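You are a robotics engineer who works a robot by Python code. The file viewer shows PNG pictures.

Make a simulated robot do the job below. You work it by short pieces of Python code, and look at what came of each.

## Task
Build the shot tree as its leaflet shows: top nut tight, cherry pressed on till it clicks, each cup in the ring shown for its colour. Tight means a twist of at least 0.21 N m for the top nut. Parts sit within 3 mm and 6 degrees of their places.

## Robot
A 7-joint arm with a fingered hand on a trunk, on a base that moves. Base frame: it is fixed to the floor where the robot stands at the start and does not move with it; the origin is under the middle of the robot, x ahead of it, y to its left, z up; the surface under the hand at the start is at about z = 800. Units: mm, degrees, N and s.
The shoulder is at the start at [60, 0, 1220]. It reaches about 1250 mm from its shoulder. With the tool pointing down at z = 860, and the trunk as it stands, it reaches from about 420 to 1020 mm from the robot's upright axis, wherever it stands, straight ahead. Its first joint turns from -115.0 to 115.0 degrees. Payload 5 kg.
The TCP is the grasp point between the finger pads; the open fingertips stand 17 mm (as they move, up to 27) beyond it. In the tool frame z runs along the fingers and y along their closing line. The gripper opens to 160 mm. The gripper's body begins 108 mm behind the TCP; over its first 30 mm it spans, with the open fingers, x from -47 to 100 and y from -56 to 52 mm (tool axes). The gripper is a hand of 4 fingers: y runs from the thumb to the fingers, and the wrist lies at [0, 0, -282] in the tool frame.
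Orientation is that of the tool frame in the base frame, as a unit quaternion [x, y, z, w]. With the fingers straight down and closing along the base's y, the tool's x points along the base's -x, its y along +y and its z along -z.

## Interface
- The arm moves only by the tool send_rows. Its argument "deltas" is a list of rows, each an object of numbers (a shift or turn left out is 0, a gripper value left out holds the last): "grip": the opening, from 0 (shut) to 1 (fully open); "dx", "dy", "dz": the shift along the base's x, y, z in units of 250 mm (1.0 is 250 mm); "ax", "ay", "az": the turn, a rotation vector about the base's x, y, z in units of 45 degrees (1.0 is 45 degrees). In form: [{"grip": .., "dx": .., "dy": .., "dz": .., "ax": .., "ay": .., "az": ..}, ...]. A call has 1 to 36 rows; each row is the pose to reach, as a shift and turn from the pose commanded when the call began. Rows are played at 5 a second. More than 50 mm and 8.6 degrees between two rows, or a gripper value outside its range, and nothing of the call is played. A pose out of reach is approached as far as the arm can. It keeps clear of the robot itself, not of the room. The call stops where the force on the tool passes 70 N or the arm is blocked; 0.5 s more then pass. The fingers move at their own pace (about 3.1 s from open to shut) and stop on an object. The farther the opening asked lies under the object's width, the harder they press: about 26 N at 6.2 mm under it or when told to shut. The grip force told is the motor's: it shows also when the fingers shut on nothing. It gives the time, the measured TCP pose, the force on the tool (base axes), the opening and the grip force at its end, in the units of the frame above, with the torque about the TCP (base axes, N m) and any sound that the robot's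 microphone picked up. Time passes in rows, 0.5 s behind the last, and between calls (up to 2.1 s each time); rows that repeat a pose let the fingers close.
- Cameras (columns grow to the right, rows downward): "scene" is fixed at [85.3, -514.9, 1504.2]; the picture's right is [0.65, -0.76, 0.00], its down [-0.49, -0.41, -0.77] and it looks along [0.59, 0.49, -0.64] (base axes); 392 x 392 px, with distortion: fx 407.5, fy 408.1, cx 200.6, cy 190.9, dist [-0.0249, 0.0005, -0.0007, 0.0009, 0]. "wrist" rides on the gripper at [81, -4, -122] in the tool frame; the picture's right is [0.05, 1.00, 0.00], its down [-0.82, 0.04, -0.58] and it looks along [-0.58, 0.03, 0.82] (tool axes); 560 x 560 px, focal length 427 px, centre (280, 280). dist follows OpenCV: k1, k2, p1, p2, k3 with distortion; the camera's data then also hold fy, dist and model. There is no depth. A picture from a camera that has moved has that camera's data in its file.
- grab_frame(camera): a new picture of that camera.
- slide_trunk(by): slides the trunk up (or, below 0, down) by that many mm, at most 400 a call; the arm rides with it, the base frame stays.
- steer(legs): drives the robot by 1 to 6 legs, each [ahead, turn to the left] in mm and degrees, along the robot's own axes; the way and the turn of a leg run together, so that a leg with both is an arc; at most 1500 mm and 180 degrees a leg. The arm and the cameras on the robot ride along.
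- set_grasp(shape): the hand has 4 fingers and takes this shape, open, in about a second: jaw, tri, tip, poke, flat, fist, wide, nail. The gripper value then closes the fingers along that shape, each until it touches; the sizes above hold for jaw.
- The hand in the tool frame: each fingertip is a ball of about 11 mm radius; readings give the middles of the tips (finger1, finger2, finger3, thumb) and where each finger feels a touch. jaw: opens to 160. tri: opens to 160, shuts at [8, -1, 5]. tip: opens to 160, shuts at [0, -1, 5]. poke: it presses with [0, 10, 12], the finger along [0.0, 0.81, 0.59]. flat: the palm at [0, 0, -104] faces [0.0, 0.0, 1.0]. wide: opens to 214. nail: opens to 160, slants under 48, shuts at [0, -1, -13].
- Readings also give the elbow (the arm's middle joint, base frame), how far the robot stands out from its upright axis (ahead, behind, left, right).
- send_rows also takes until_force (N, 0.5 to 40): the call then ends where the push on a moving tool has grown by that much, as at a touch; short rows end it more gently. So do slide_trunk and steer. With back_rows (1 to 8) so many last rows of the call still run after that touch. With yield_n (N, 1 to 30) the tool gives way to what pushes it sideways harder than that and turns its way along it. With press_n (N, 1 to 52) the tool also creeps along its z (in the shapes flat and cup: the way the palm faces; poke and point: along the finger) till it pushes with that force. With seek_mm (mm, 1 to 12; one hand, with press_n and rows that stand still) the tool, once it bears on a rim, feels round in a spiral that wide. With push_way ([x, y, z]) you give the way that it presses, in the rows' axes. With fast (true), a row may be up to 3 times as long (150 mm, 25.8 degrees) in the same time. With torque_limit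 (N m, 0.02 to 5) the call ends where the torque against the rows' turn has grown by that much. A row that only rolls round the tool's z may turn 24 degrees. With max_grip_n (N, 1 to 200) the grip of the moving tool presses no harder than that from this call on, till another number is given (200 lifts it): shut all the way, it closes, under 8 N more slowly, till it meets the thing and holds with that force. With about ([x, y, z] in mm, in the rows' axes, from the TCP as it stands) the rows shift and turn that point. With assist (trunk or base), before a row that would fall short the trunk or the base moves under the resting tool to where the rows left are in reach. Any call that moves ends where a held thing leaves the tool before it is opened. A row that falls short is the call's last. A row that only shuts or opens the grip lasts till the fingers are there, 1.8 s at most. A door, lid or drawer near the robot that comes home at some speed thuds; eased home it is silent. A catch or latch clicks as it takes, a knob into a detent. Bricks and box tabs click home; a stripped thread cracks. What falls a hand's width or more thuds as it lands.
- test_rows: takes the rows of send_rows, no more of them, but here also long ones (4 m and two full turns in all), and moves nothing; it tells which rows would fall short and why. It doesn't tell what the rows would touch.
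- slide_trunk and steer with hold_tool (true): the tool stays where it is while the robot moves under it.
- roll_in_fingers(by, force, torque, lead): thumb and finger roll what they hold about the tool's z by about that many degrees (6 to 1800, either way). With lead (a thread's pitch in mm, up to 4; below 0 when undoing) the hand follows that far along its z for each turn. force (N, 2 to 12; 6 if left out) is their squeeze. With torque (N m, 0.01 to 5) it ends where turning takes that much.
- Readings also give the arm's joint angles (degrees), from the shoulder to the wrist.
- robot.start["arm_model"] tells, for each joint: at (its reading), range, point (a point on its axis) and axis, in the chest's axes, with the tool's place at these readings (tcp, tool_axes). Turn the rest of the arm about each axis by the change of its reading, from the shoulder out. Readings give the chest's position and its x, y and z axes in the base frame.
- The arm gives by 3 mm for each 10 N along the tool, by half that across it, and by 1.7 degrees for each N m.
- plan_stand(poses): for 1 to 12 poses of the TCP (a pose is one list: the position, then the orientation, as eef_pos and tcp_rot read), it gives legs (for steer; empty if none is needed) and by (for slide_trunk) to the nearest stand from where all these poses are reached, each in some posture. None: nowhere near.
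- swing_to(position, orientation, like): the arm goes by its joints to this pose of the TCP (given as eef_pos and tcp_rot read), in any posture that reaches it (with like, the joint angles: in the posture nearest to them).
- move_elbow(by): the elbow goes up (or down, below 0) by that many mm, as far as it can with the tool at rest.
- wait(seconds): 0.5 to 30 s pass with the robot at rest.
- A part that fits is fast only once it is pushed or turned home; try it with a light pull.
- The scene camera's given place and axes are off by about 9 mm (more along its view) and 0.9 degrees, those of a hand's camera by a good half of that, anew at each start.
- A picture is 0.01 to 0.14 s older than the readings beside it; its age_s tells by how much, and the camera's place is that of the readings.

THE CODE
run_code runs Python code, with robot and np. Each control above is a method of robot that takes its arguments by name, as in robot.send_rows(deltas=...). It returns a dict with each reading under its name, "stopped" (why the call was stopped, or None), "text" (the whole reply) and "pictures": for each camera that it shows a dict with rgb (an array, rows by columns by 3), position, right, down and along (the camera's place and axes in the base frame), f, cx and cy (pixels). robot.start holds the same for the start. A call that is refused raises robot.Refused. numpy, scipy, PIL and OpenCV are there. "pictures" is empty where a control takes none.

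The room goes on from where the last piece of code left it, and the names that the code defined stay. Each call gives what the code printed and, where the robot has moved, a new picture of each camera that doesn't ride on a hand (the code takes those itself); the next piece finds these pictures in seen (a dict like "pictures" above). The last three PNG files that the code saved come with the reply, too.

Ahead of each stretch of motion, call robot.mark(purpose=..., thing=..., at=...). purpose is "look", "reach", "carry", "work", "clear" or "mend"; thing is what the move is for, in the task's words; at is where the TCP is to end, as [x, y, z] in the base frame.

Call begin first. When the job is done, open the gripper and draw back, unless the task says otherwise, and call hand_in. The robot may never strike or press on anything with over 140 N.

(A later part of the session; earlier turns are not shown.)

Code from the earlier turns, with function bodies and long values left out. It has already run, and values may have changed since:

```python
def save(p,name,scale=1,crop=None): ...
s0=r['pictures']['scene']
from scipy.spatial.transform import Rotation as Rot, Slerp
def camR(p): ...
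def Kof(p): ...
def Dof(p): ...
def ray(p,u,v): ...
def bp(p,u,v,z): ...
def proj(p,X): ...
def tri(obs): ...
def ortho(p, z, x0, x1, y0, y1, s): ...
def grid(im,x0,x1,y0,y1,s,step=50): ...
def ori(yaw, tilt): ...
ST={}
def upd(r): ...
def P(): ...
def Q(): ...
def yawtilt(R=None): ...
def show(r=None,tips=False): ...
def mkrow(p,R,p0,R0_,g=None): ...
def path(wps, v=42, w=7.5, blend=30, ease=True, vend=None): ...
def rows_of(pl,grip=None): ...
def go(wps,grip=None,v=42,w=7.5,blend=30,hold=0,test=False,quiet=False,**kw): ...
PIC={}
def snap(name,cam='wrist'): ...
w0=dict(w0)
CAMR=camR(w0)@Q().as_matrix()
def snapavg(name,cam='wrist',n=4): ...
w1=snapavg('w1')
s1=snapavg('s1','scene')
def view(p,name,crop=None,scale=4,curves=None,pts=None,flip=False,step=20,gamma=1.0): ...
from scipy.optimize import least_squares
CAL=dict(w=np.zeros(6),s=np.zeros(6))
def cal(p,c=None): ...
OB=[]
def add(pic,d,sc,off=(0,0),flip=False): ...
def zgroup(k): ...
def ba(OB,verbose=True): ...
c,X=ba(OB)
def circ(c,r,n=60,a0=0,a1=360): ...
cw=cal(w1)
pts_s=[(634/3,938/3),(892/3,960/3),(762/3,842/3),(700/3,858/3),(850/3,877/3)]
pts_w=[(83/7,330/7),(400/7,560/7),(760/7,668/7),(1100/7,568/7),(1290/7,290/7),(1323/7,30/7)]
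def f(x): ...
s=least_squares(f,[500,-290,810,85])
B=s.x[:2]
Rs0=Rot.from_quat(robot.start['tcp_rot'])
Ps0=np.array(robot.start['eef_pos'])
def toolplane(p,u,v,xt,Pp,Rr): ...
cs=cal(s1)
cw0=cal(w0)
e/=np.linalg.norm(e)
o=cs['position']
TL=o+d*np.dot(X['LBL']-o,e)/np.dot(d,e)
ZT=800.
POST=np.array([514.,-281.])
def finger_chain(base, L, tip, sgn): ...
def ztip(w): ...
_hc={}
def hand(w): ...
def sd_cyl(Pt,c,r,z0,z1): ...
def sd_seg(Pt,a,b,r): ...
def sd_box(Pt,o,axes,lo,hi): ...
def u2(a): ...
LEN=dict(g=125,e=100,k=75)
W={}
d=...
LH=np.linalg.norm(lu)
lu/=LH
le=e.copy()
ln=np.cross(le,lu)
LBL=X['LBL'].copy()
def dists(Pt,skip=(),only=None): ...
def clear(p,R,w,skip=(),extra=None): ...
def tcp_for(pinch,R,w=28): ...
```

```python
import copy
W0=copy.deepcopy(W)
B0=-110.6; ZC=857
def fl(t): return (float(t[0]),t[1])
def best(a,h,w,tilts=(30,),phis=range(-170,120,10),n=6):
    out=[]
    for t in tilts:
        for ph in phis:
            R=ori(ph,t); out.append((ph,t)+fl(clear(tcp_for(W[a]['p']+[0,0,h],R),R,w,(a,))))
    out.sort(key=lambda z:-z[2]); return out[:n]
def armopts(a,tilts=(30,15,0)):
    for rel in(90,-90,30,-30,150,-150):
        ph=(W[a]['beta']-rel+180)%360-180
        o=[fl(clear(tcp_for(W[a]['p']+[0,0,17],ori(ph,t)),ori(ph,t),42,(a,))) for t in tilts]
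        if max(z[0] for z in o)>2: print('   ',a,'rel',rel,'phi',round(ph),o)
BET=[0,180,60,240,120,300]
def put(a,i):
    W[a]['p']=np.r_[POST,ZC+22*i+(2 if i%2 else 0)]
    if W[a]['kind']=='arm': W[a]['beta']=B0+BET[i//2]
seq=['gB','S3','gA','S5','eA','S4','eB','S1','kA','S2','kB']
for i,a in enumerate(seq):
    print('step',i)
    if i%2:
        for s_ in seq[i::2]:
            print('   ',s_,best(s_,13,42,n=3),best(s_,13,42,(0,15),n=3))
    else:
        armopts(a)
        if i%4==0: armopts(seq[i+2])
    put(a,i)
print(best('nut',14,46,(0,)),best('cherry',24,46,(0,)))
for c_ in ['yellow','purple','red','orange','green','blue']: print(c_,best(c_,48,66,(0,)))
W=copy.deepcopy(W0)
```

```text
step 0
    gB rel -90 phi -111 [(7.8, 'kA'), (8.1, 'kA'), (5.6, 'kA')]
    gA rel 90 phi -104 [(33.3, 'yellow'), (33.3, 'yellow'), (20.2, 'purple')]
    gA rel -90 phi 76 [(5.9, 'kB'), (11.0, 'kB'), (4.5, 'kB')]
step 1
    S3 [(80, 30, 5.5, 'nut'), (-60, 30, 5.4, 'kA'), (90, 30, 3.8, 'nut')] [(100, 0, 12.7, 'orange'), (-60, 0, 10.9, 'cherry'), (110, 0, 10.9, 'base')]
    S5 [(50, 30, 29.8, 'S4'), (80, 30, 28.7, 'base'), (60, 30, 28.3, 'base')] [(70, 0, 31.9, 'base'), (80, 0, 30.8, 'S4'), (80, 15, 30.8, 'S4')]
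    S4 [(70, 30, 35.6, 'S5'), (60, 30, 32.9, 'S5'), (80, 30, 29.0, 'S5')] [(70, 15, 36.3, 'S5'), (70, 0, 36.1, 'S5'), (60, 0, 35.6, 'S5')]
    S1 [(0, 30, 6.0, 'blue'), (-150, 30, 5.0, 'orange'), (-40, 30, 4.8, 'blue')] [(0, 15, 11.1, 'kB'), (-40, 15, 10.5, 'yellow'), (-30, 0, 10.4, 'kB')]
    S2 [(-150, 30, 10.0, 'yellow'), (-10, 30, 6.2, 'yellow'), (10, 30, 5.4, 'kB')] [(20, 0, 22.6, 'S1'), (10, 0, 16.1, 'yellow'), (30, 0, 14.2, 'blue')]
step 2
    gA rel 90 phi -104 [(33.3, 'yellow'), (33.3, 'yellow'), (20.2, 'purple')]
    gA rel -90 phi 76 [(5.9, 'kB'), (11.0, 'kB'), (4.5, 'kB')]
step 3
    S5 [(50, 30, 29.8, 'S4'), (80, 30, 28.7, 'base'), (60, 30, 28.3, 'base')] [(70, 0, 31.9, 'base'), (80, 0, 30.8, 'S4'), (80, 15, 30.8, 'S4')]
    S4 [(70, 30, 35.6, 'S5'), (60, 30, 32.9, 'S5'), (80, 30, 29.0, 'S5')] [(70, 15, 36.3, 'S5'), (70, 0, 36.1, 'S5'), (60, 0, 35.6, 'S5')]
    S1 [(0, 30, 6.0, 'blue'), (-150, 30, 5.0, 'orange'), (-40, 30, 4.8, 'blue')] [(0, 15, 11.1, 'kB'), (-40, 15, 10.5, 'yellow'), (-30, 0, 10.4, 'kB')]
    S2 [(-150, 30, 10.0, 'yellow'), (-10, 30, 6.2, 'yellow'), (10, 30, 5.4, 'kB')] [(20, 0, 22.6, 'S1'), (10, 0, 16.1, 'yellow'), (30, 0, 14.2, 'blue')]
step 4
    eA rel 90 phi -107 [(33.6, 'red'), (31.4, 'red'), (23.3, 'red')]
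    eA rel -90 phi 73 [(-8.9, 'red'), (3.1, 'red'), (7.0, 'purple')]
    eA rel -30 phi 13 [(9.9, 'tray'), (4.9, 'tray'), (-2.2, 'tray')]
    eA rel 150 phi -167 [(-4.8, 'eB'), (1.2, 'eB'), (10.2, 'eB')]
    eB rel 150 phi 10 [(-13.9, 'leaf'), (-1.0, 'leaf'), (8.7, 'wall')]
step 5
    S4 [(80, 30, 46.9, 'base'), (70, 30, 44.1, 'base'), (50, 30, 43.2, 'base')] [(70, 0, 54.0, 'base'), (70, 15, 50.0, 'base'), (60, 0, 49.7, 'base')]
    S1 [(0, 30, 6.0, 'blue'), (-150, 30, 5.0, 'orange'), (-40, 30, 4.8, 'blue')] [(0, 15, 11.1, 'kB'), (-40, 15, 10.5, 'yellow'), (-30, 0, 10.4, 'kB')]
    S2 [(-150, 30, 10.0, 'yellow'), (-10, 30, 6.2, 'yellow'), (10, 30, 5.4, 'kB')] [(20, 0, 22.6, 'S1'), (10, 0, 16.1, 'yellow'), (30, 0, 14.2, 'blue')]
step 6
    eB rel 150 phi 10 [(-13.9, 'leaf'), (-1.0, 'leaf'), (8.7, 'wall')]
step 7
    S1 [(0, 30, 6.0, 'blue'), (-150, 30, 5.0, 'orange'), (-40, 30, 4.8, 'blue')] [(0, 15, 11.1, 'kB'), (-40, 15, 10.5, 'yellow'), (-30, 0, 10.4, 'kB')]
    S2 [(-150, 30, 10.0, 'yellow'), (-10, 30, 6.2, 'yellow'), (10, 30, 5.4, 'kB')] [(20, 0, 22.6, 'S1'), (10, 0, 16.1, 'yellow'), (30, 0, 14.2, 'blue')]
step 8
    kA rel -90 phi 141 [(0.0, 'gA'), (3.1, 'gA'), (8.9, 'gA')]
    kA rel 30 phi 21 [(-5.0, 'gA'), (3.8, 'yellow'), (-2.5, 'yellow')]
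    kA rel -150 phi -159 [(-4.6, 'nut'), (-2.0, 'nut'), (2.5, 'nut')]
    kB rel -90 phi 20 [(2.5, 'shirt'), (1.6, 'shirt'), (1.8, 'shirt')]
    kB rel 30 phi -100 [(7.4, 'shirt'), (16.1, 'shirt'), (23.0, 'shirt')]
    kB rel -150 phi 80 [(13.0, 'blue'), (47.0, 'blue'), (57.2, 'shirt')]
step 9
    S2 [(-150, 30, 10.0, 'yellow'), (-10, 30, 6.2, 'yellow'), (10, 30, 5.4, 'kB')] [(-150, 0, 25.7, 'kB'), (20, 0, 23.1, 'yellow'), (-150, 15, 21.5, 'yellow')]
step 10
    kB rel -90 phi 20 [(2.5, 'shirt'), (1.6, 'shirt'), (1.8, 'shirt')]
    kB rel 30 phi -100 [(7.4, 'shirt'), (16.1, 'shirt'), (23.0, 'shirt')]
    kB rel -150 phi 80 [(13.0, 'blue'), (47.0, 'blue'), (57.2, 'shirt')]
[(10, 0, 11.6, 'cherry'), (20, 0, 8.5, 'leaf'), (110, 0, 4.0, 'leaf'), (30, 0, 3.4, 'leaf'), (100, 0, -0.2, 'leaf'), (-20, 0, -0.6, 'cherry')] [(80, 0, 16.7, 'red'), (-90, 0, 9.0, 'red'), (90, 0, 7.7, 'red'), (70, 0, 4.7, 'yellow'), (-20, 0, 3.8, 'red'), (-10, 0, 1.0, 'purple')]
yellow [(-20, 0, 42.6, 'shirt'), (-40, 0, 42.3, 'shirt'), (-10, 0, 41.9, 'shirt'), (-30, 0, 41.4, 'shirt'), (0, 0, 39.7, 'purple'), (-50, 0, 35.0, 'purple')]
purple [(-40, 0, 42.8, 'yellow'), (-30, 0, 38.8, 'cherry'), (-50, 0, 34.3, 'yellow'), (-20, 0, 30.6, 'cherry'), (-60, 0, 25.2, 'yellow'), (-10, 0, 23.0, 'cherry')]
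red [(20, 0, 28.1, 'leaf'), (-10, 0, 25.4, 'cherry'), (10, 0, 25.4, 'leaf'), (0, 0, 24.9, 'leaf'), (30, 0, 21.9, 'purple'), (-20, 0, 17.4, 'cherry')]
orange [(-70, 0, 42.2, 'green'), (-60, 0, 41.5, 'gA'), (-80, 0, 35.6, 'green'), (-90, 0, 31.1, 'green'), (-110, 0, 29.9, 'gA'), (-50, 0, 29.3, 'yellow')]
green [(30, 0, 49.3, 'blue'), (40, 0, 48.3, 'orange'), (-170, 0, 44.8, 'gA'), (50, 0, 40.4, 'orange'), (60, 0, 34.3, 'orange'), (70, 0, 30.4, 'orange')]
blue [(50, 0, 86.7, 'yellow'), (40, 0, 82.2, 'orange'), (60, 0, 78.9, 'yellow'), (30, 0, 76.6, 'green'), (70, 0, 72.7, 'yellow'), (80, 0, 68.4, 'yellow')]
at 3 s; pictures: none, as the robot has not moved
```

```python
def chk(wps,w,skip=(),v=15):
    pl=path(wps,v=v,w=3); m=[(fl(clear(p,R,w(s) if callable(w) else w,skip)),np.round(p).tolist()) for p,R,s in pl]
    print('min clearance',min(m,key=lambda z:z[0][0]))
def mark(purpose,thing,at): robot.mark(purpose=purpose,thing=thing,at=[float(round(x,1)) for x in at])
wp=[([572,-10,985],ori(-105,12))]
chk(wp,160); go(wp,test=True)
mark('reach','first long (gold) arm',tcp_for(W['gB']['p']+[0,0,17],ori(-111,30)))
r=go(wp,grip=100/160); show(r,True)
w2=snap('w2'); s2=snap('s2','scene')
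view(w2,'a.png',None,2.6)
print(cal(w2,dict(w=np.zeros(6)))['position']-w2['position'])
```

```text
min clearance ((54.2, 'post'), [626.0, -158.0, 1096.0])
11 every row is in reach
fingertips at the last pose, as now bent (base frame): [[699.0, -10.0, 991.0], [658.0, -34.0, 979.0], [684.0, -67.0, 1004.0], [482.0, 13.0, 982.0]]
t 5.7 stop None p [571.4, -9.3, 984.3] yt [-104.9    12.15   -0.21] F [-0.6, 0.0, 0.5] T [0.02, 0.01, -0.01] w 100.4 gf 0.1
t 5.7 stop None p [571.4, -9.3, 984.3] yt [-104.9    12.15   -0.21] F [-0.6, 0.0, 0.5] T [0.02, 0.01, -0.01] w 100.4 gf 0.1
   tips [[30.0, 123.6, -13.8], [0.0, 59.5, 5.6], [-29.7, 124.8, -13.7], [-0.4, -63.2, 4.4]] J [-18.7, 28.4, -16.0, 123.6, -6.9, 33.4, 25.0]
[ 2.09859572  1.54835607 -0.84356227]
at 6 s; pictures: scene, a.png
```

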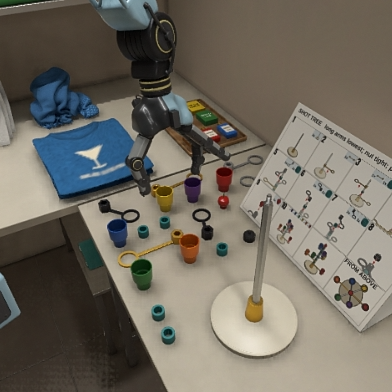

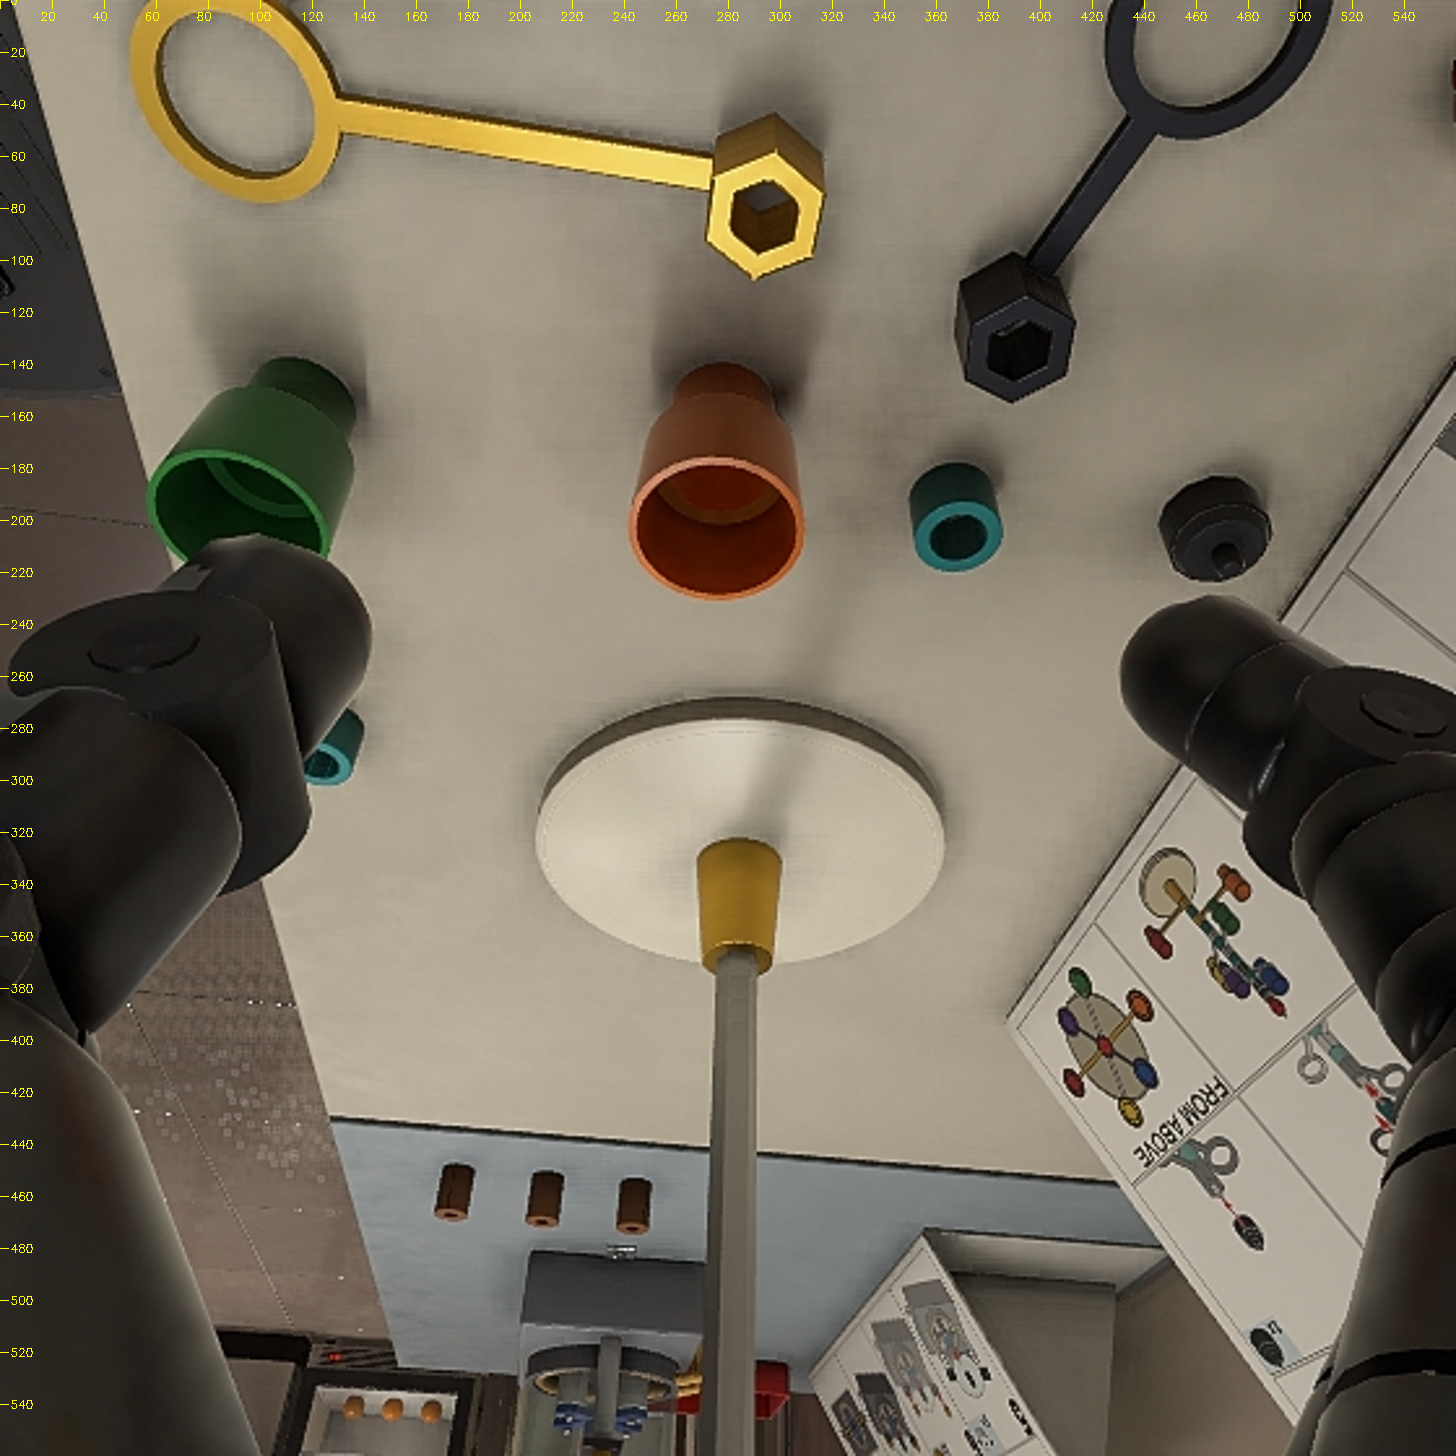

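```python
g=robot.grab_frame(camera='wrist'); print(g.keys()); print(g['text']); print({k:v for k,v in g['pictures']['wrist'].items() if k!='rgb'})
print(ST['text'])
for n in['w0','w1','w2']:
    p=PIC[n]; print(n,p['rot'].inv().apply(p['position']-p['tcp']), np.degrees(Rot.from_matrix(camR(p)@p['rot'].as_matrix()@CAMR.T).as_rotvec()))
def handcurves(p,w,Pp=None,Rr=None):
    H=hand(w); Pp=P() if Pp is None else Pp; Rr=Rr or Q(); Pt=Pp+Rr.apply(H[:,:3]); uv=proj(p,Pt); d=(Pt-p['position'])@p['along']
    a=np.linspace(0,2*np.pi,20); return [c+np.c_[np.cos(a),np.sin(a)]*r*p['f']/dd for c,r,dd in zip(uv,H[:,3],d)]
def ztip(w): return 5.5
_hc.clear()
view(s2,'a.png',(110,70,250,210),9); view(s2,'b.png',(110,70,250,210),9,curves=handcurves(cal(s2),100))
view(w2,'c.png',(240,310,330,560),6,gamma=1.3)
```

```text
dict_keys(['stopped', 'text', 'taken', 'pictures'])
taken
{'position': array([ 592.9,   92.3, 1087.7]), 'right': array([ 0.9782, -0.2072, -0.0143]), 'down': array([-0.1305, -0.6666,  0.7339]), 'along': array([-0.1616, -0.716 , -0.6791]), 'f': 426.8, 'cx': 280.0, 'cy': 280.0, 'age_s': 0.081}
time: 5.7
eef_pos: [571.4, -9.3, 984.3]
tcp_rot: [0.788, 0.606, -0.085, 0.063]
wrist_force: [-0.6, 0.0, 0.5]
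wrist_torque: [0.02, 0.01, -0.01]
gripper_width: 100.4
finger_force: 0.1
shape: tip
fingertips: [[30.0, 123.6, -13.8], [0.0, 59.5, 5.6], [-29.7, 124.8, -13.7], [-0.4, -63.2, 4.4]]
joint angles: [-18.7, 28.4, -16.0, 123.6, -6.9, 33.4, 25.0]
elbow: [323.6, 78.9, 1639.5]
joints allow a turn about the tool's z of: [210.0, -250.0]
trunk travel left (down, up): [-575.0, 415.0]
robot x, y, heading: [0.5, -1.3, 0.2]
stands out: [716.0, 310.0, 350.0, 350.0]
chest position: [0.5, 0.1, 1220.4]
chest axes: [[1.0, 0.0, -0.0001], [0.0, 1.0, -0.0001], [0.0001, 0.0001, 1.0]]
w0 [  81.8   -4.1 -122.5] [-5.54571568e-15  2.83044585e-15 -1.13282960e-15]
w1 [  81.30959868   -5.85112243 -122.88207163] [-0.056147  -0.0062341 -0.0920812]
w2 [  79.63344774   -5.73305109 -122.8902605 ] [-0.17473963 -0.07603548 -0.08402246]
at 6 s; pictures: a.png, b.png, c.png
```

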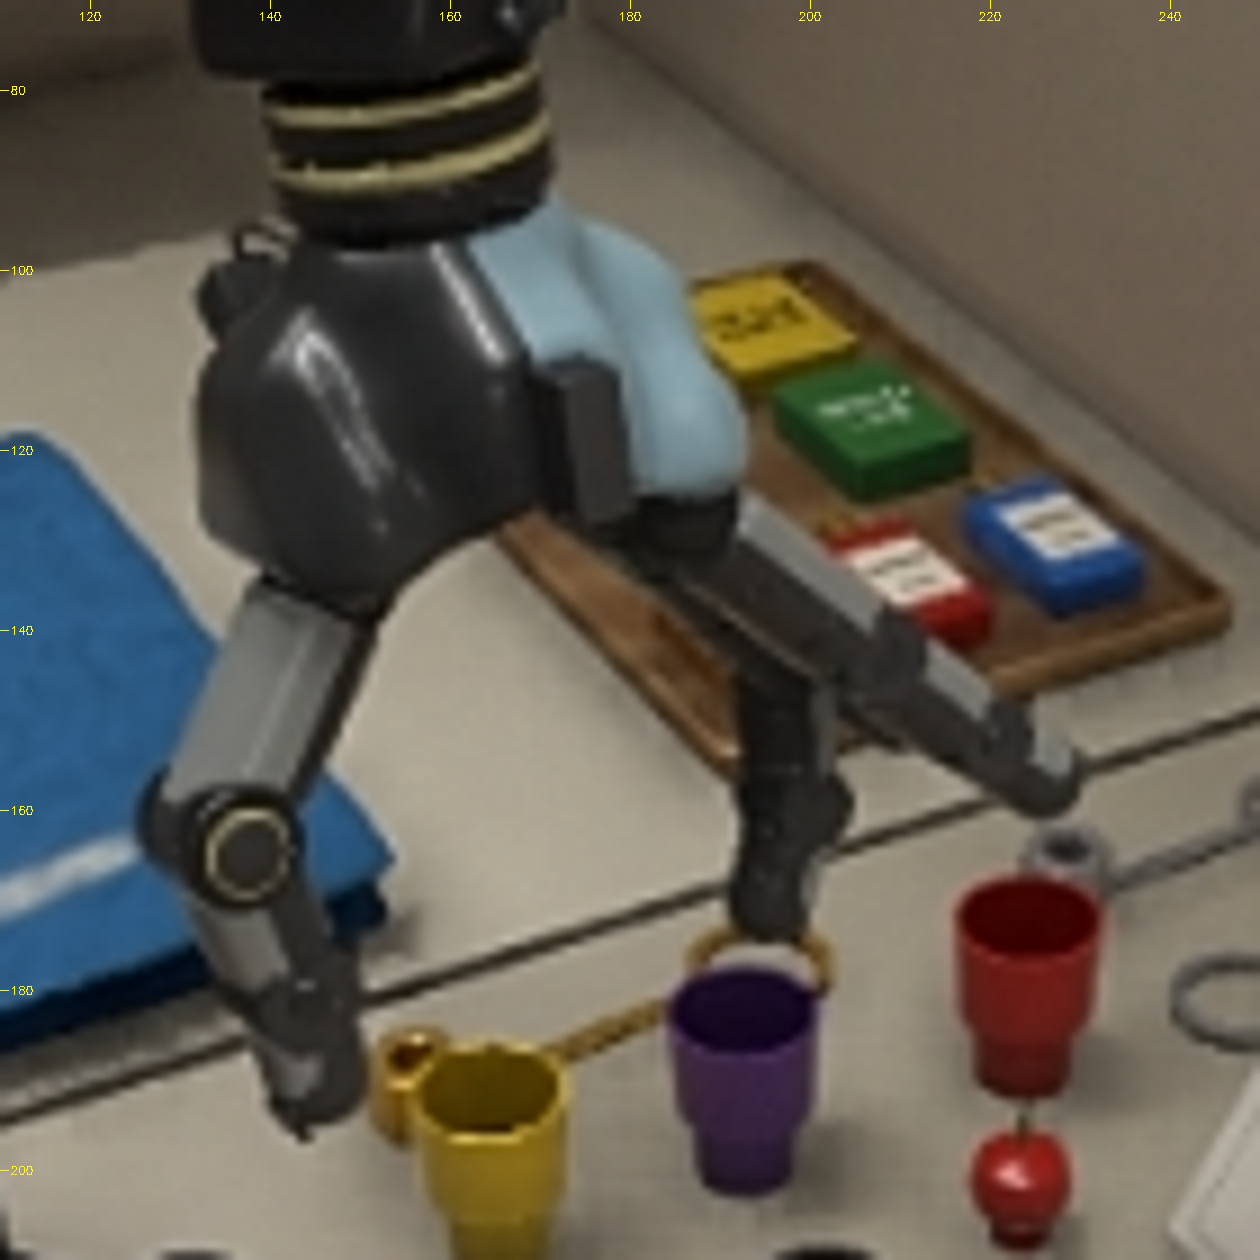

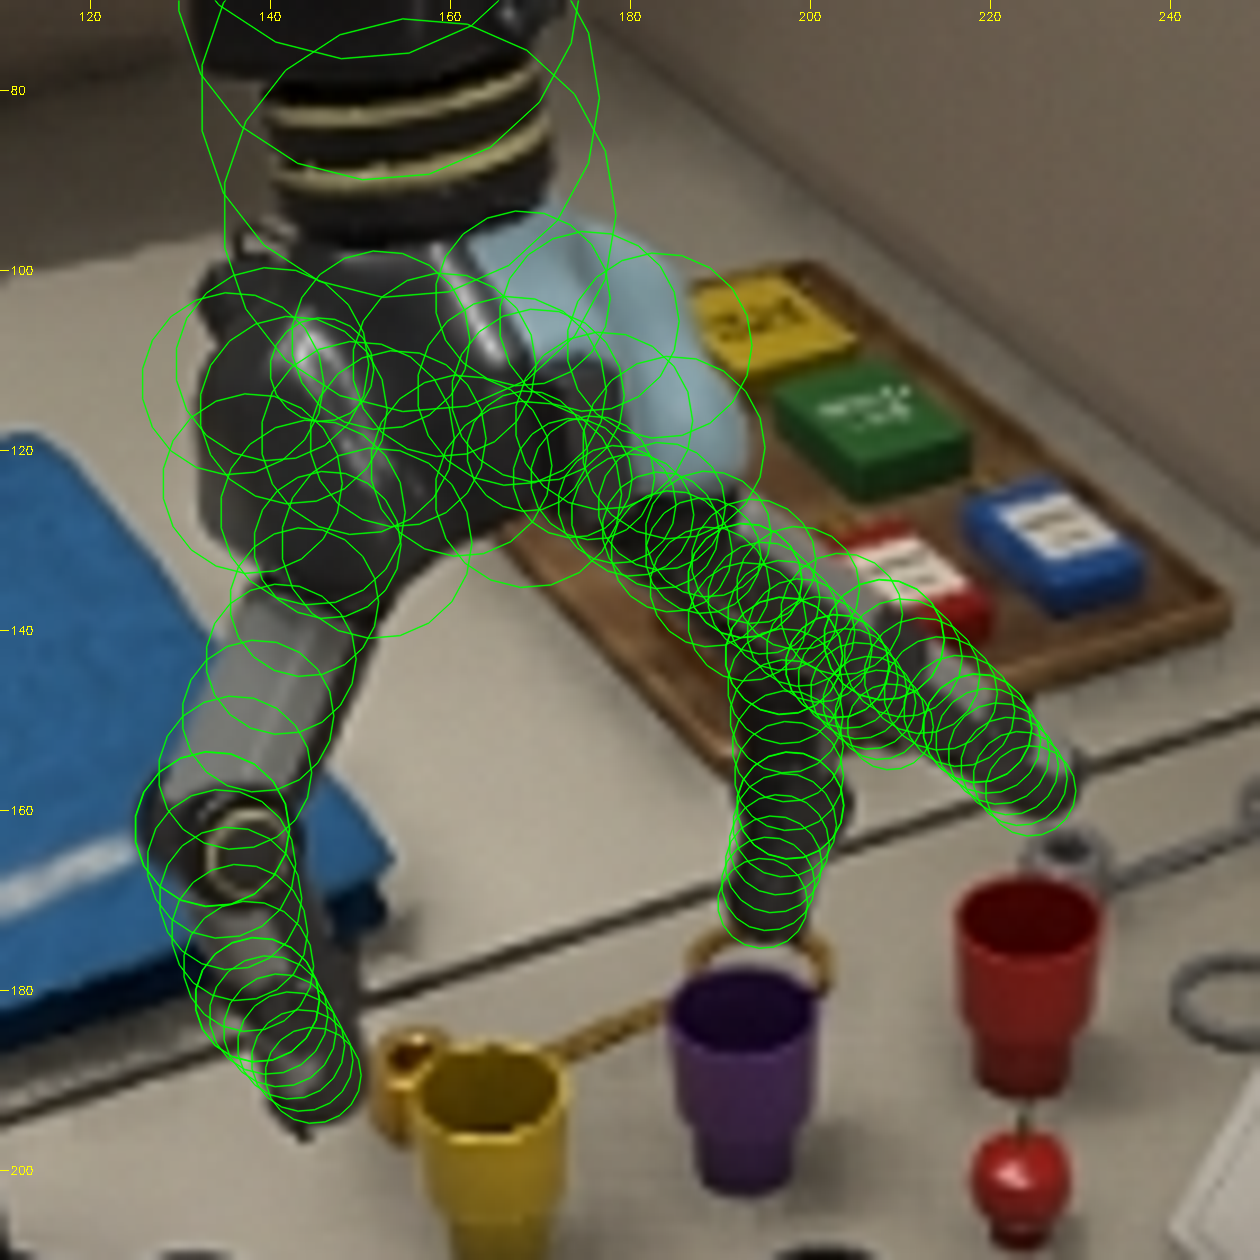

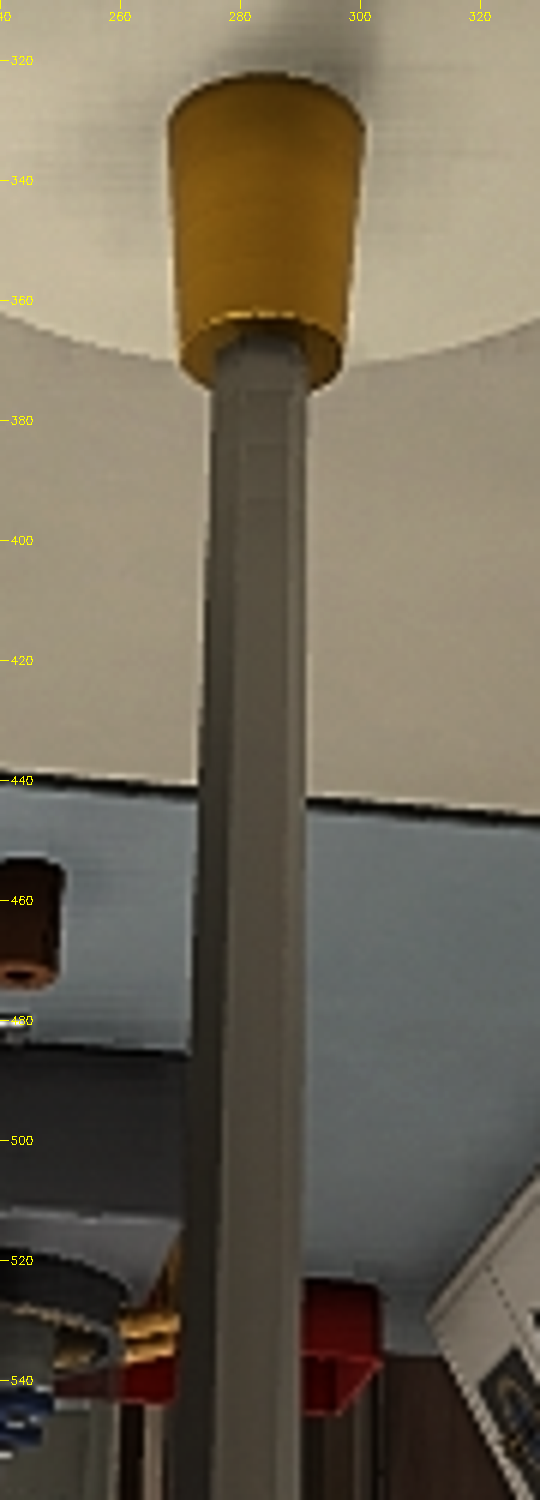

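```python
from scipy.ndimage import map_coordinates, gaussian_filter
def cal(p,c=None):
    c=c or CAL; q=dict(p)
    if 'dist' in p:
        x=c['s']; M=Rot.from_rotvec(np.radians(x[3:])).as_matrix()@camR(s0); q['position']=s0['position']+x[:3]
    else:
        x=c['w']; Rm=camR(p).T@CAMR; M=Rot.from_rotvec(np.radians(x[3:])).as_matrix()@camR(p); q['position']=p['position']+Rm@x[:3]
    q['right'],q['down'],q['along']=M; return q
add('w2',dict(gBh=(764,216),gBr=(235,92),kAh=(1018,349),orange=(717,528),S3=(958,536),green=(238,510),LBR=(1006,1027)),2.6)
OB.append(('w2','collar',283.6,369.5)); OB.append(('s1','collar',90+1161/7,145+1085/7))
OB=[o for o in OB if not(o[0]=='s1' and o[1]=='nut')]
c,X=ba(OB); CAL.update(c)
for k in X: print(k,np.round(X[k],1))
for a in ['gA','gB','eA','eB','kA','kB']:
    d=X[a+'r']-X[a+'h']; print(a,np.hypot(*d[:2]).round(1),np.degrees(np.arctan2(d[1],d[0])).round(1))
```

```text
cal [-4.78 -1.17 -0.16 -0.05  0.36  0.47 -1.    3.99 -1.43 -1.37  0.46  0.13] 
sd [1.07 1.48 2.77 0.16 0.24 0.09 3.1  4.17 3.86 0.19 0.23 0.18 3.11 3.33
 3.11 3.03 3.03 3.03 3.06 3.16 3.13 3.1 ]
rms 0.2641563231443335 [('w0', 'eBh', array([ 0.1, -1. ])), ('w0', 'LBL', array([-0. ,  0.8])), ('s1', 'green', array([-0.5, -1. ])), ('w1', 'LBR', array([0.3, 0.9]))]
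LBL [763.8 -61.  804.7]
LBR [ 615.3 -456.2  808. ]
LI [762.6 -70.6 812.9]
S1 [531.4  57.8 821. ]
S2 [588.5  41.2 821. ]
S3 [ 609.3 -123.5  821. ]
S4 [ 392.8 -133.   821. ]
S5 [ 370.3 -182.2  821. ]
blue [475.3  80.4 859.2]
cherry [738.  -25.8 846.9]
collar [ 510.6 -281.2  861.8]
eAh [875.1  63.9 825.3]
eAr [970.8  34.4 804.5]
eBh [962.3 -46.2 825.3]
eBr [869.2 -11.9 804.5]
gAh [661.1 145.9 825.3]
gAr [783.1 115.2 804.5]
gBh [570.  -18.6 825.3]
gBr [451.7  25.6 804.5]
green [427.9 -50.9 859.2]
kAh [627.2 -63.9 825.3]
kAr [674.2  -5.2 804.5]
kBh [529.2 202.7 825.3]
kBr [553.6 131.7 804.5]
nut [ 688.4 -146.5  824.6]
orange [546.6 -79.2 859.2]
purple [708.9  55.4 859.2]
red [798.7  21.2 859.2]
yellow [634.5  85.4 859.2]
gA 125.8 -14.1
gB 126.3 159.5
eA 100.2 -17.2
eB 99.2 159.8
kA 75.2 51.2
kB 75.1 -71.0
at 6 s; pictures: none, as the robot has not moved
```

```python
def hexpts(c,af,beta,m=4):
    R=af/np.sqrt(3); V=[c+R*u2(beta+30+60*i) for i in range(7)]; Pt=[];T=[]
    for i in range(6):
        for t in np.linspace(.22,.78,m): Pt.append(V[i]*(1-t)+V[i+1]*t); T.append((V[i+1]-V[i])/R)
    return np.array(Pt),np.array(T)
def cirpts(c,r,n=28,a0=0,a1=360):
    a=np.radians(np.linspace(a0,a1,n,endpoint=(a1-a0<360))); return np.c_[c[0]+r*np.cos(a),c[1]+r*np.sin(a),np.full(n,c[2])],np.c_[-np.sin(a),np.cos(a),0*a]
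def linpts(a,b,n):
    t=np.linspace(0,1,n)[:,None]; d=(b-a)/np.linalg.norm(b-a); return a+t*(b-a),np.tile(d,(n,1))
def az(v): return np.degrees(np.arctan2(v[1],v[0]))
def silcirc(c,r,z0,z1,cam,n=12):
    # outline of a flat cylinder: near side from its bottom, far side from its top
    a=az(cam-c); A=cirpts(np.r_[c[:2],z0],r,n,a-70,a+70); B=cirpts(np.r_[c[:2],z1],r,n,a+110,a+250); return [A,B]
DIM=dict(zt=801.,hubH=24.,hubAF=26.,holeAF=15.,ringR=23.5,ringr=18.,th=4.,barW=8.,spH=20.,spR=13.5,spr=9.,cupH=58.,cupR=23.,Lg=125.,Le=100.,Lk=75.,baseR=85.,baseH=10.,colH=60.,colR=13.,postAF=14.)
def edges(k,x,D,cam):
    # x=(x,y,beta); returns points, tangents
    z=D['zt']; p=np.r_[x[:2],z]; Z=np.array([0,0,1.]); kind='base' if k=='base' else W[k]['kind']; E=[]
    if kind=='arm':
        u=u2(x[2]); v=u2(x[2]+90); L=D['L'+k[0]]
        E+=[hexpts(p+Z*D['hubH'],D['hubAF'],x[2]),hexpts(p+Z*D['hubH'],D['holeAF'],x[2],2)]
        c=p+u*L; a=az(cam-c)
        E+=silcirc(c,D['ringR'],z,z+D['th'],cam)
        E+=[cirpts(c+Z*D['th'],D['ringr'],10,a-70,a+70),cirpts(c,D['ringr'],10,a+110,a+250)]
        for s in(-1,1):
            zz=0 if (cam-p)@v*s>0 else D['th']
            E.append(linpts(p+u*30+v*s*D['barW']/2+Z*zz,p+u*(L-28)+v*s*D['barW']/2+Z*zz,8))
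    elif kind=='sp':
        E+=[cirpts(p+Z*D['spH'],D['spR']),cirpts(p+Z*D['spH'],D['spr'],20)]; a=az(cam-p); E.append(cirpts(p,D['spR'],8,a-55,a+55))
    elif kind=='cup':
        a=az(cam-p); E+=[cirpts(p+Z*D['cupH'],D['cupR'],24,a+75,a+285)]
    elif kind=='base':
        a=az(cam-p); E+=[cirpts(p+Z*D['baseH'],D['baseR'],40,a+90,a+270),cirpts(p+Z*D['colH'],D['colR'],10,a+80,a+280)]
    return np.vstack([e_[0] for e_ in E]),np.vstack([e_[1] for e_ in E])
def findedge(p,Pt,T,rng=2.5,thr=5,mask=None):
    uv=proj(p,Pt); t=proj(p,Pt+T*.2)-uv; t/=np.linalg.norm(t,axis=1)[:,None]+1e-9; n=np.c_[-t[:,1],t[:,0]]
    s=np.arange(-rng-.75,rng+.76,.25); im=p['rgb'].astype(float)
    im=255*(im/255)**0.8
    prof=0
    for dt in(-.7,0,.7):
        S=uv[:,None]+t[:,None]*dt+n[:,None]*s[None,:,None]-0.5
        prof=prof+np.stack([map_coordinates(im[...,c_],[S[...,1],S[...,0]],order=3,mode='nearest') for c_ in range(3)],-1)/3
    g=np.linalg.norm(prof[:,4:]-prof[:,:-4],axis=2)/np.sqrt(3); sg=s[2:-2]
    pk=np.zeros_like(g,bool); pk[:,1:-1]=(g[:,1:-1]>=g[:,:-2])&(g[:,1:-1]>=g[:,2:])
    j=np.argmax(g*pk*np.exp(-(sg/(rng*.9))**2),1); i=np.arange(len(j)); j=np.clip(j,1,len(sg)-2)
    a,b,c_=g[i,j-1],g[i,j],g[i,j+1]; off=sg[j]+.25*np.clip(.5*(a-c_)/(a-2*b+c_-1e-9),-1,1)
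    H,Wd=im.shape[:2]
    ok=pk[i,j]&(b>thr)&(uv.min(1)>2)&(uv.max(1)<H-2)&(((Pt-p['position'])@p['along'])>30)
    q=uv+n*off[:,None]
    if mask is not None: ok&=~mask[np.clip(uv[:,1].astype(int),0,H-1),np.clip(uv[:,0].astype(int),0,H-1)]
    return q,n,ok
def visible(p,Pt,k,w=None):
    # ray march against the world and the hand
    o=p['position']; d=o-Pt; L=np.linalg.norm(d,axis=1); d/=L[:,None]; ok=np.ones(len(Pt),bool)
    ts=np.r_[np.arange(4,120,4.),np.arange(120,420,8.)]
    S=(Pt[:,None]+d[:,None]*np.minimum(ts[None,:,None],L[:,None,None]-20)).reshape(-1,3)
    D=dists(S,skip=(k,)); 
    for kk,dd in D.items():
        if kk in('wall','shirt','tray') or (k=='base' and kk=='base'): continue
        ok&=dd.reshape(len(Pt),-1).min(1)>0.5
    H=hand(p.get('w',160)); H=H[:72] if 'dist' not in p else H; C=p['tcp']+p['rot'].apply(H[:,:3])
    v=C[None]-Pt[:,None]; t=np.clip((v*d[:,None]).sum(2),0,L[:,None]); dist=np.linalg.norm(v-t[...,None]*d[:,None],axis=2)-H[None,:,3]
    return ok&(dist.min(1)>2.5)
PIC['s0']=dict(s0,tcp=Ps0,rot=Rs0); PIC['w2']['w']=100; PIC['s2']['w']=100
POST=X['collar'][:2].copy(); ZT=801.
for k in W:
    if W[k]['kind']=='arm':
        d=X[k+'r']-X[k+'h']; W[k]['p']=np.r_[X[k+'h'][:2],ZT]; W[k]['beta']=az(d)
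    else: W[k]['p']=np.r_[X[k][:2],ZT]
LBL=X['LBL'].copy()
ONT={n:[k for k in W if W[k]['kind'] in('arm','sp','cup')]+['base'] for n in['w0','w1','w2','s1']}
def xof(k): return np.r_[POST,0] if k=='base' else np.r_[W[k]['p'][:2],W[k].get('beta',0)]
XT={k:xof(k) for k in ONT['w0']}
def edgeba(pics,rngs=(3,2,1.5),freedim=True,verbose=True):
    global POST,ZT
    names=sorted({k for n in pics for k in ONT[n]}); dk=list(DIM); D0=dict(DIM)
    for rng in rngs:
        M=[]
        for n in pics:
            p=cal(PIC[n])
            for k in ONT[n]:
                Pt,T=edges(k,XT[k],DIM,p['position']); uv=proj(p,Pt)
                if not((uv.min(1)>0)&(uv.max(1)<len(p['rgb']))).any(): continue
                key=(n,k)
                if key not in VIS: VIS[key]=visible(p,Pt,k)
                q,nn,ok=findedge(p,Pt,T,rng*(.6 if 'dist' in p else 1)); ok&=VIS[key]
                if ok.sum()>5: M.append((n,k,p['position'],q[ok],nn[ok],ok))
        wp=[n for n in pics if 'dist' not in PIC[n]]
        x0=np.r_[CAL['w'],CAL['s'],[DIM[k] for k in dk],np.concatenate([XT[k] for k in names])]
        def un(x): return dict(w=x[:6],s=x[6:12]),dict(zip(dk,x[12:12+len(dk)])),dict(zip(names,x[12+len(dk):].reshape(-1,3)))
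        def f(x):
            c,D,XX=un(x); cs={n:cal(PIC[n],c) for n in pics}; r=[]
            for n,k,cam,q,nn,ok in M: r.append(((proj(cs[n],edges(k,XX[k],D,cam)[0][ok])-q)*nn).sum(1)/0.3)
            return np.r_[np.concatenate(r),x[:3]/3,x[3:6]/.35,x[6:9]/6,x[9:12]/.55,(x[12:]-x0[12:])/5]
        s=least_squares(f,x0,loss='cauchy',f_scale=1.5,max_nfev=12); c,D,XX=un(s.x)
        CAL.update(c); DIM.update(D); XT.update(XX)
    r=f(s.x); sd=np.sqrt(np.diag(np.linalg.inv(s.jac.T@s.jac)))
    print('cal',np.round(s.x[:12],2),'\nsd',np.round(sd[:13],2)); print({k:round(float(v),2) for k,v in DIM.items()})
    i=0; st={}
    for n,k,cam,q,nn,ok in M: st.setdefault(n,[]).append(r[i:i+len(q)]*.3); i+=len(q)
    print({n:(len(np.concatenate(v)),round(float(np.median(np.abs(np.concatenate(v)))),2)) for n,v in st.items()})
    ZT=DIM['zt']
    for k in names:
        if k=='base': POST=XT[k][:2].copy()
        elif W[k].get('on_table',True):
            W[k]['p']=np.r_[XT[k][:2],ZT]
            if W[k]['kind']=='arm': W[k]['beta']=XT[k][2]
    return M
VIS={}
import time; t0=time.time()
M=edgeba(['w0','w1','w2','s1']); print(time.time()-t0)
for k in XT: print(k,np.round(XT[k],1))
def overlay(n,name,crop=None,scale=3,**kw):
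    p=cal(PIC[n]); view(p,name,crop,scale,pts=np.vstack([proj(p,edges(k,XT[k],DIM,p['position'])[0]) for k in ONT[n]]).clip(-50,700),**kw)
overlay('w2','a.png',(30,0,530,390),3); overlay('w0','b.png',(0,0,380,380),3.5)
```

```text
cal [-3.88 -0.97  1.49 -0.    0.37  0.49  1.52  0.46 -1.14 -1.36  0.7   0.16] 
sd [0.37 0.34 2.3  0.03 0.06 0.05 0.77 1.25 2.24 0.04 0.08 0.06 2.43]
{'zt': 800.34, 'hubH': 23.56, 'hubAF': 25.56, 'holeAF': 15.12, 'ringR': 23.57, 'ringr': 17.93, 'th': 4.38, 'barW': 7.46, 'spH': 19.72, 'spR': 12.95, 'spr': 8.42, 'cupH': 55.76, 'cupR': 22.5, 'Lg': 125.62, 'Le': 100.66, 'Lk': 75.55, 'baseR': 84.63, 'baseH': 11.12, 'colH': 59.96, 'colR': 13.64, 'postAF': 14.0}
{'w0': (537, 0.16), 'w1': (64, 0.16), 'w2': (332, 0.13), 's1': (845, 0.15)}
91.95788311958313
yellow [635.6  85.6   0. ]
purple [709.8  55.7  -0. ]
red [799.7  20.8   0. ]
orange [546.6 -79.4  -0. ]
green [426.8 -54.3   0. ]
blue [475.1  80.7  -0. ]
S1 [530.8  57.9  -0. ]
S2 [588.   40.8  -0. ]
S3 [ 609.5 -123.4   -0. ]
S4 [ 392.7 -133.9    0. ]
S5 [ 369.9 -183.9    0. ]
gA [660.9 145.8 -14.1]
gB [570.3 -18.3 159.9]
eA [874.7  64.  -17.1]
eB [964.  -46.4 159.9]
kA [627.5 -64.1  51.5]
kB [528.6 203.3 -70.4]
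base [ 510.7 -281.5   -0. ]
at 6 s; pictures: a.png, b.png
```

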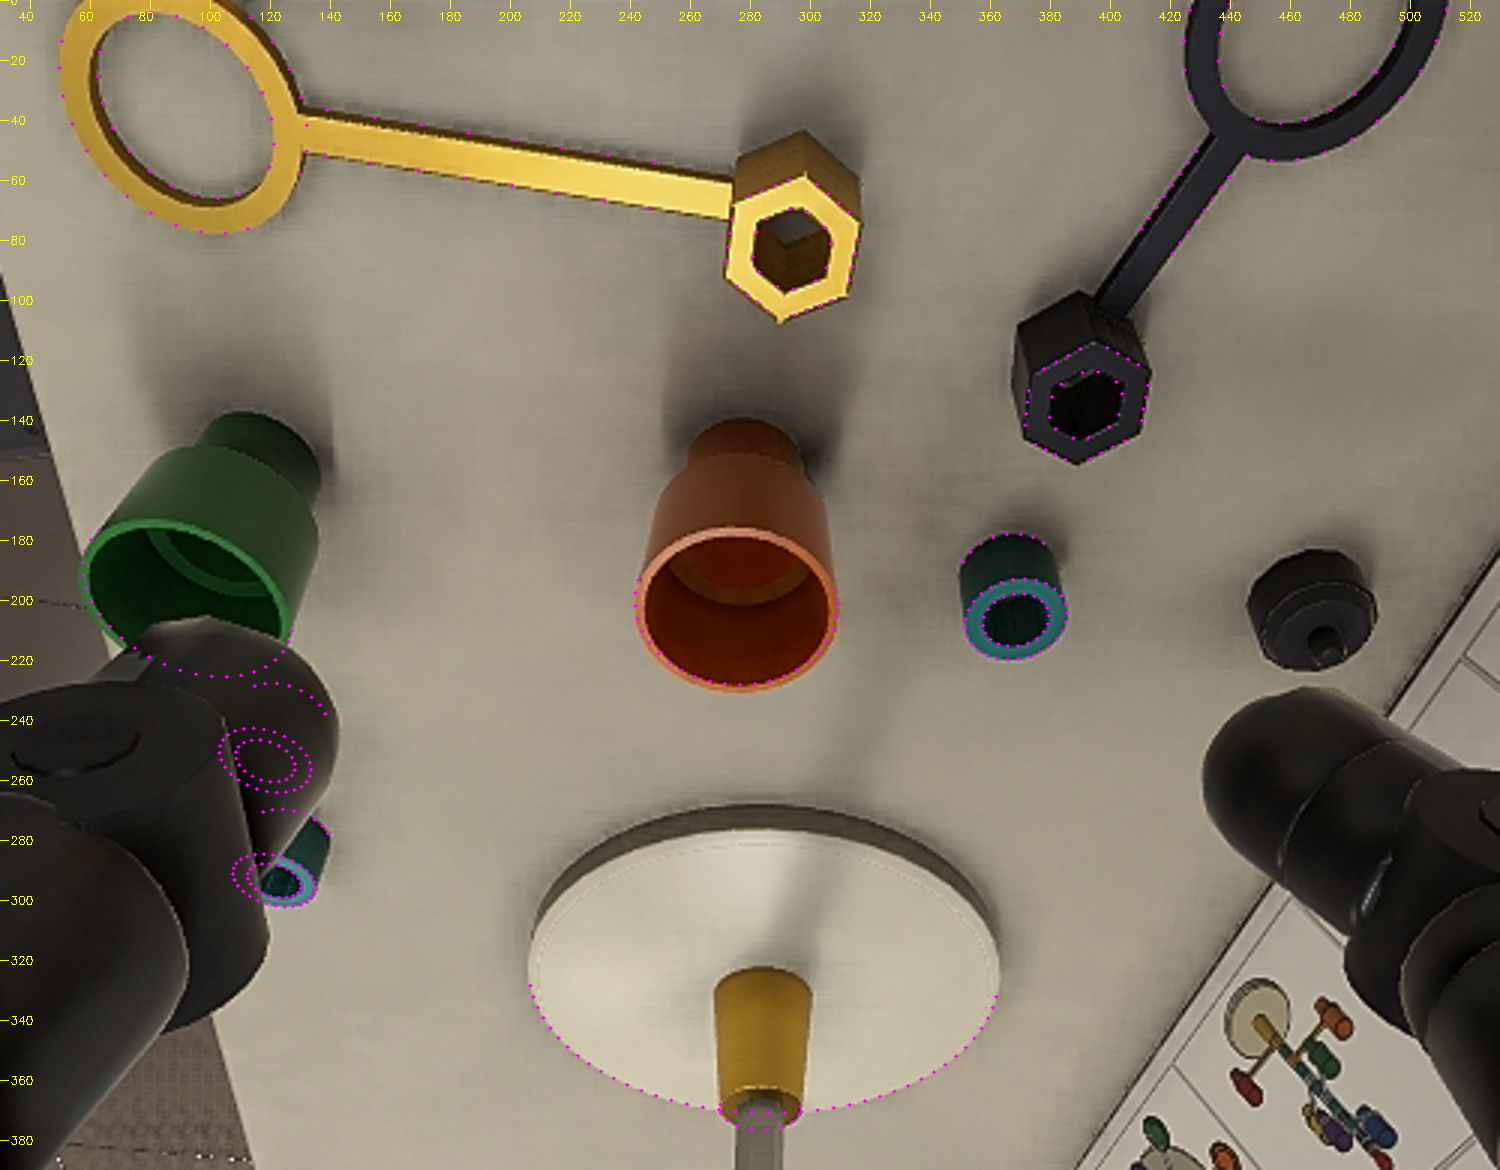

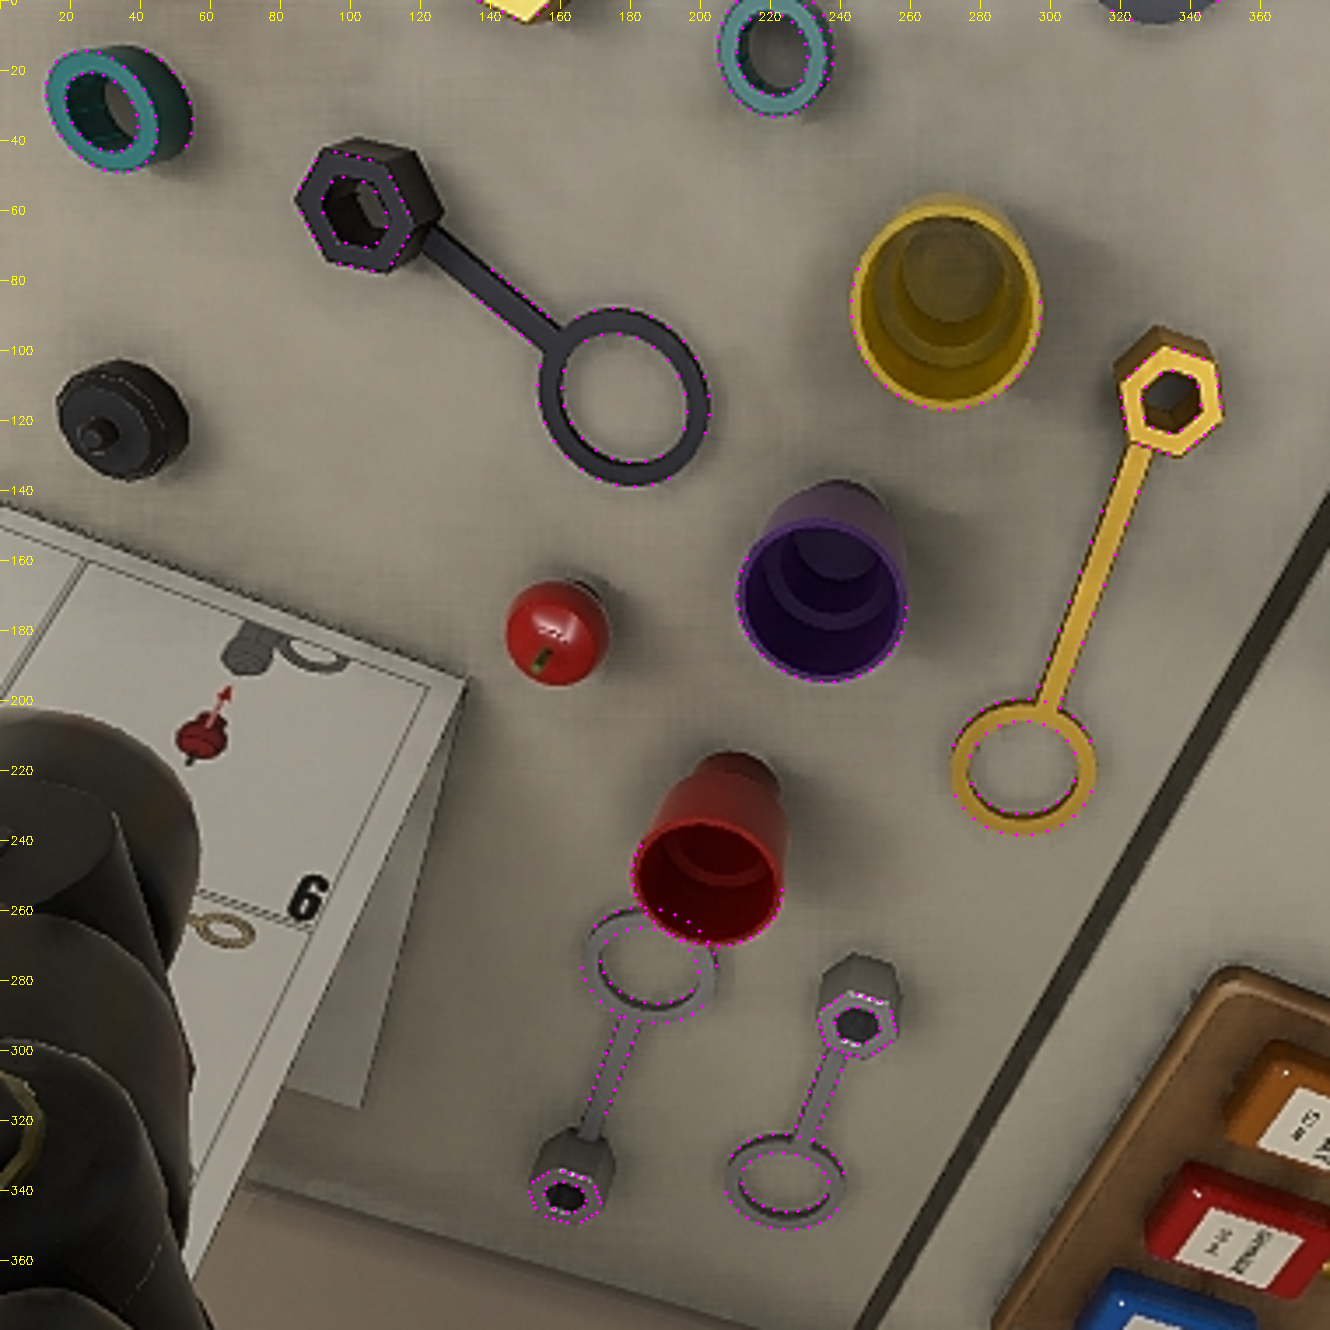

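```python
def tcp_for(pinch,R,w=28): return np.array(pinch)-R.apply([0,-1,5.2])
a='gB'; Rg=ori(W[a]['beta']+90-360,30); pg=tcp_for(W[a]['p']+[0,0,17.5],Rg)
print(pg,clear(pg,Rg,42,(a,)))
wp=[(pg+[0,0,40],Rg)]
chk(wp,lambda s:100-58*s)
r=go(wp,grip=42/160,hold=1); show(r,True)
def snapw(n):
    p=snap(n); p['w']=ST['gripper_width']; p['tips']=np.array(ST['fingertips']); return p
w3=snapw('w3'); ONT['w3']=ONT['w0']
print(w3['rot'].inv().apply(w3['position']-w3['tcp']))
overlay('w3','a.png',None,2.6)
```

```text
[572.16046064 -16.23473304 822.33914401] (np.float64(5.7), 'kA')
min clearance ((15.4, 'cherry'), [572.0, -16.0, 862.0])
t 7.4 stop None p [572.3, -17.8, 862.2] yt [-1.1003e+02  2.9770e+01  1.0000e-01] F [-0.4, 0.0, 0.4] T [0.03, -0.04, 0.0] w 40.1 gf 0.0
t 7.4 stop None p [572.3, -17.8, 862.2] yt [-1.1003e+02  2.9770e+01  1.0000e-01] F [-0.4, 0.0, 0.4] T [0.03, -0.04, 0.0] w 40.1 gf 0.0
   tips [[29.8, 120.2, -10.9], [-0.5, 27.0, 4.9], [-29.9, 121.8, -12.3], [0.4, -33.2, 3.8]] J [-31.9, 49.6, -24.6, 116.2, -11.4, 34.1, 43.1]
[  80.35259752   -4.59903378 -123.16098798]
at 7 s; pictures: scene, a.png
```

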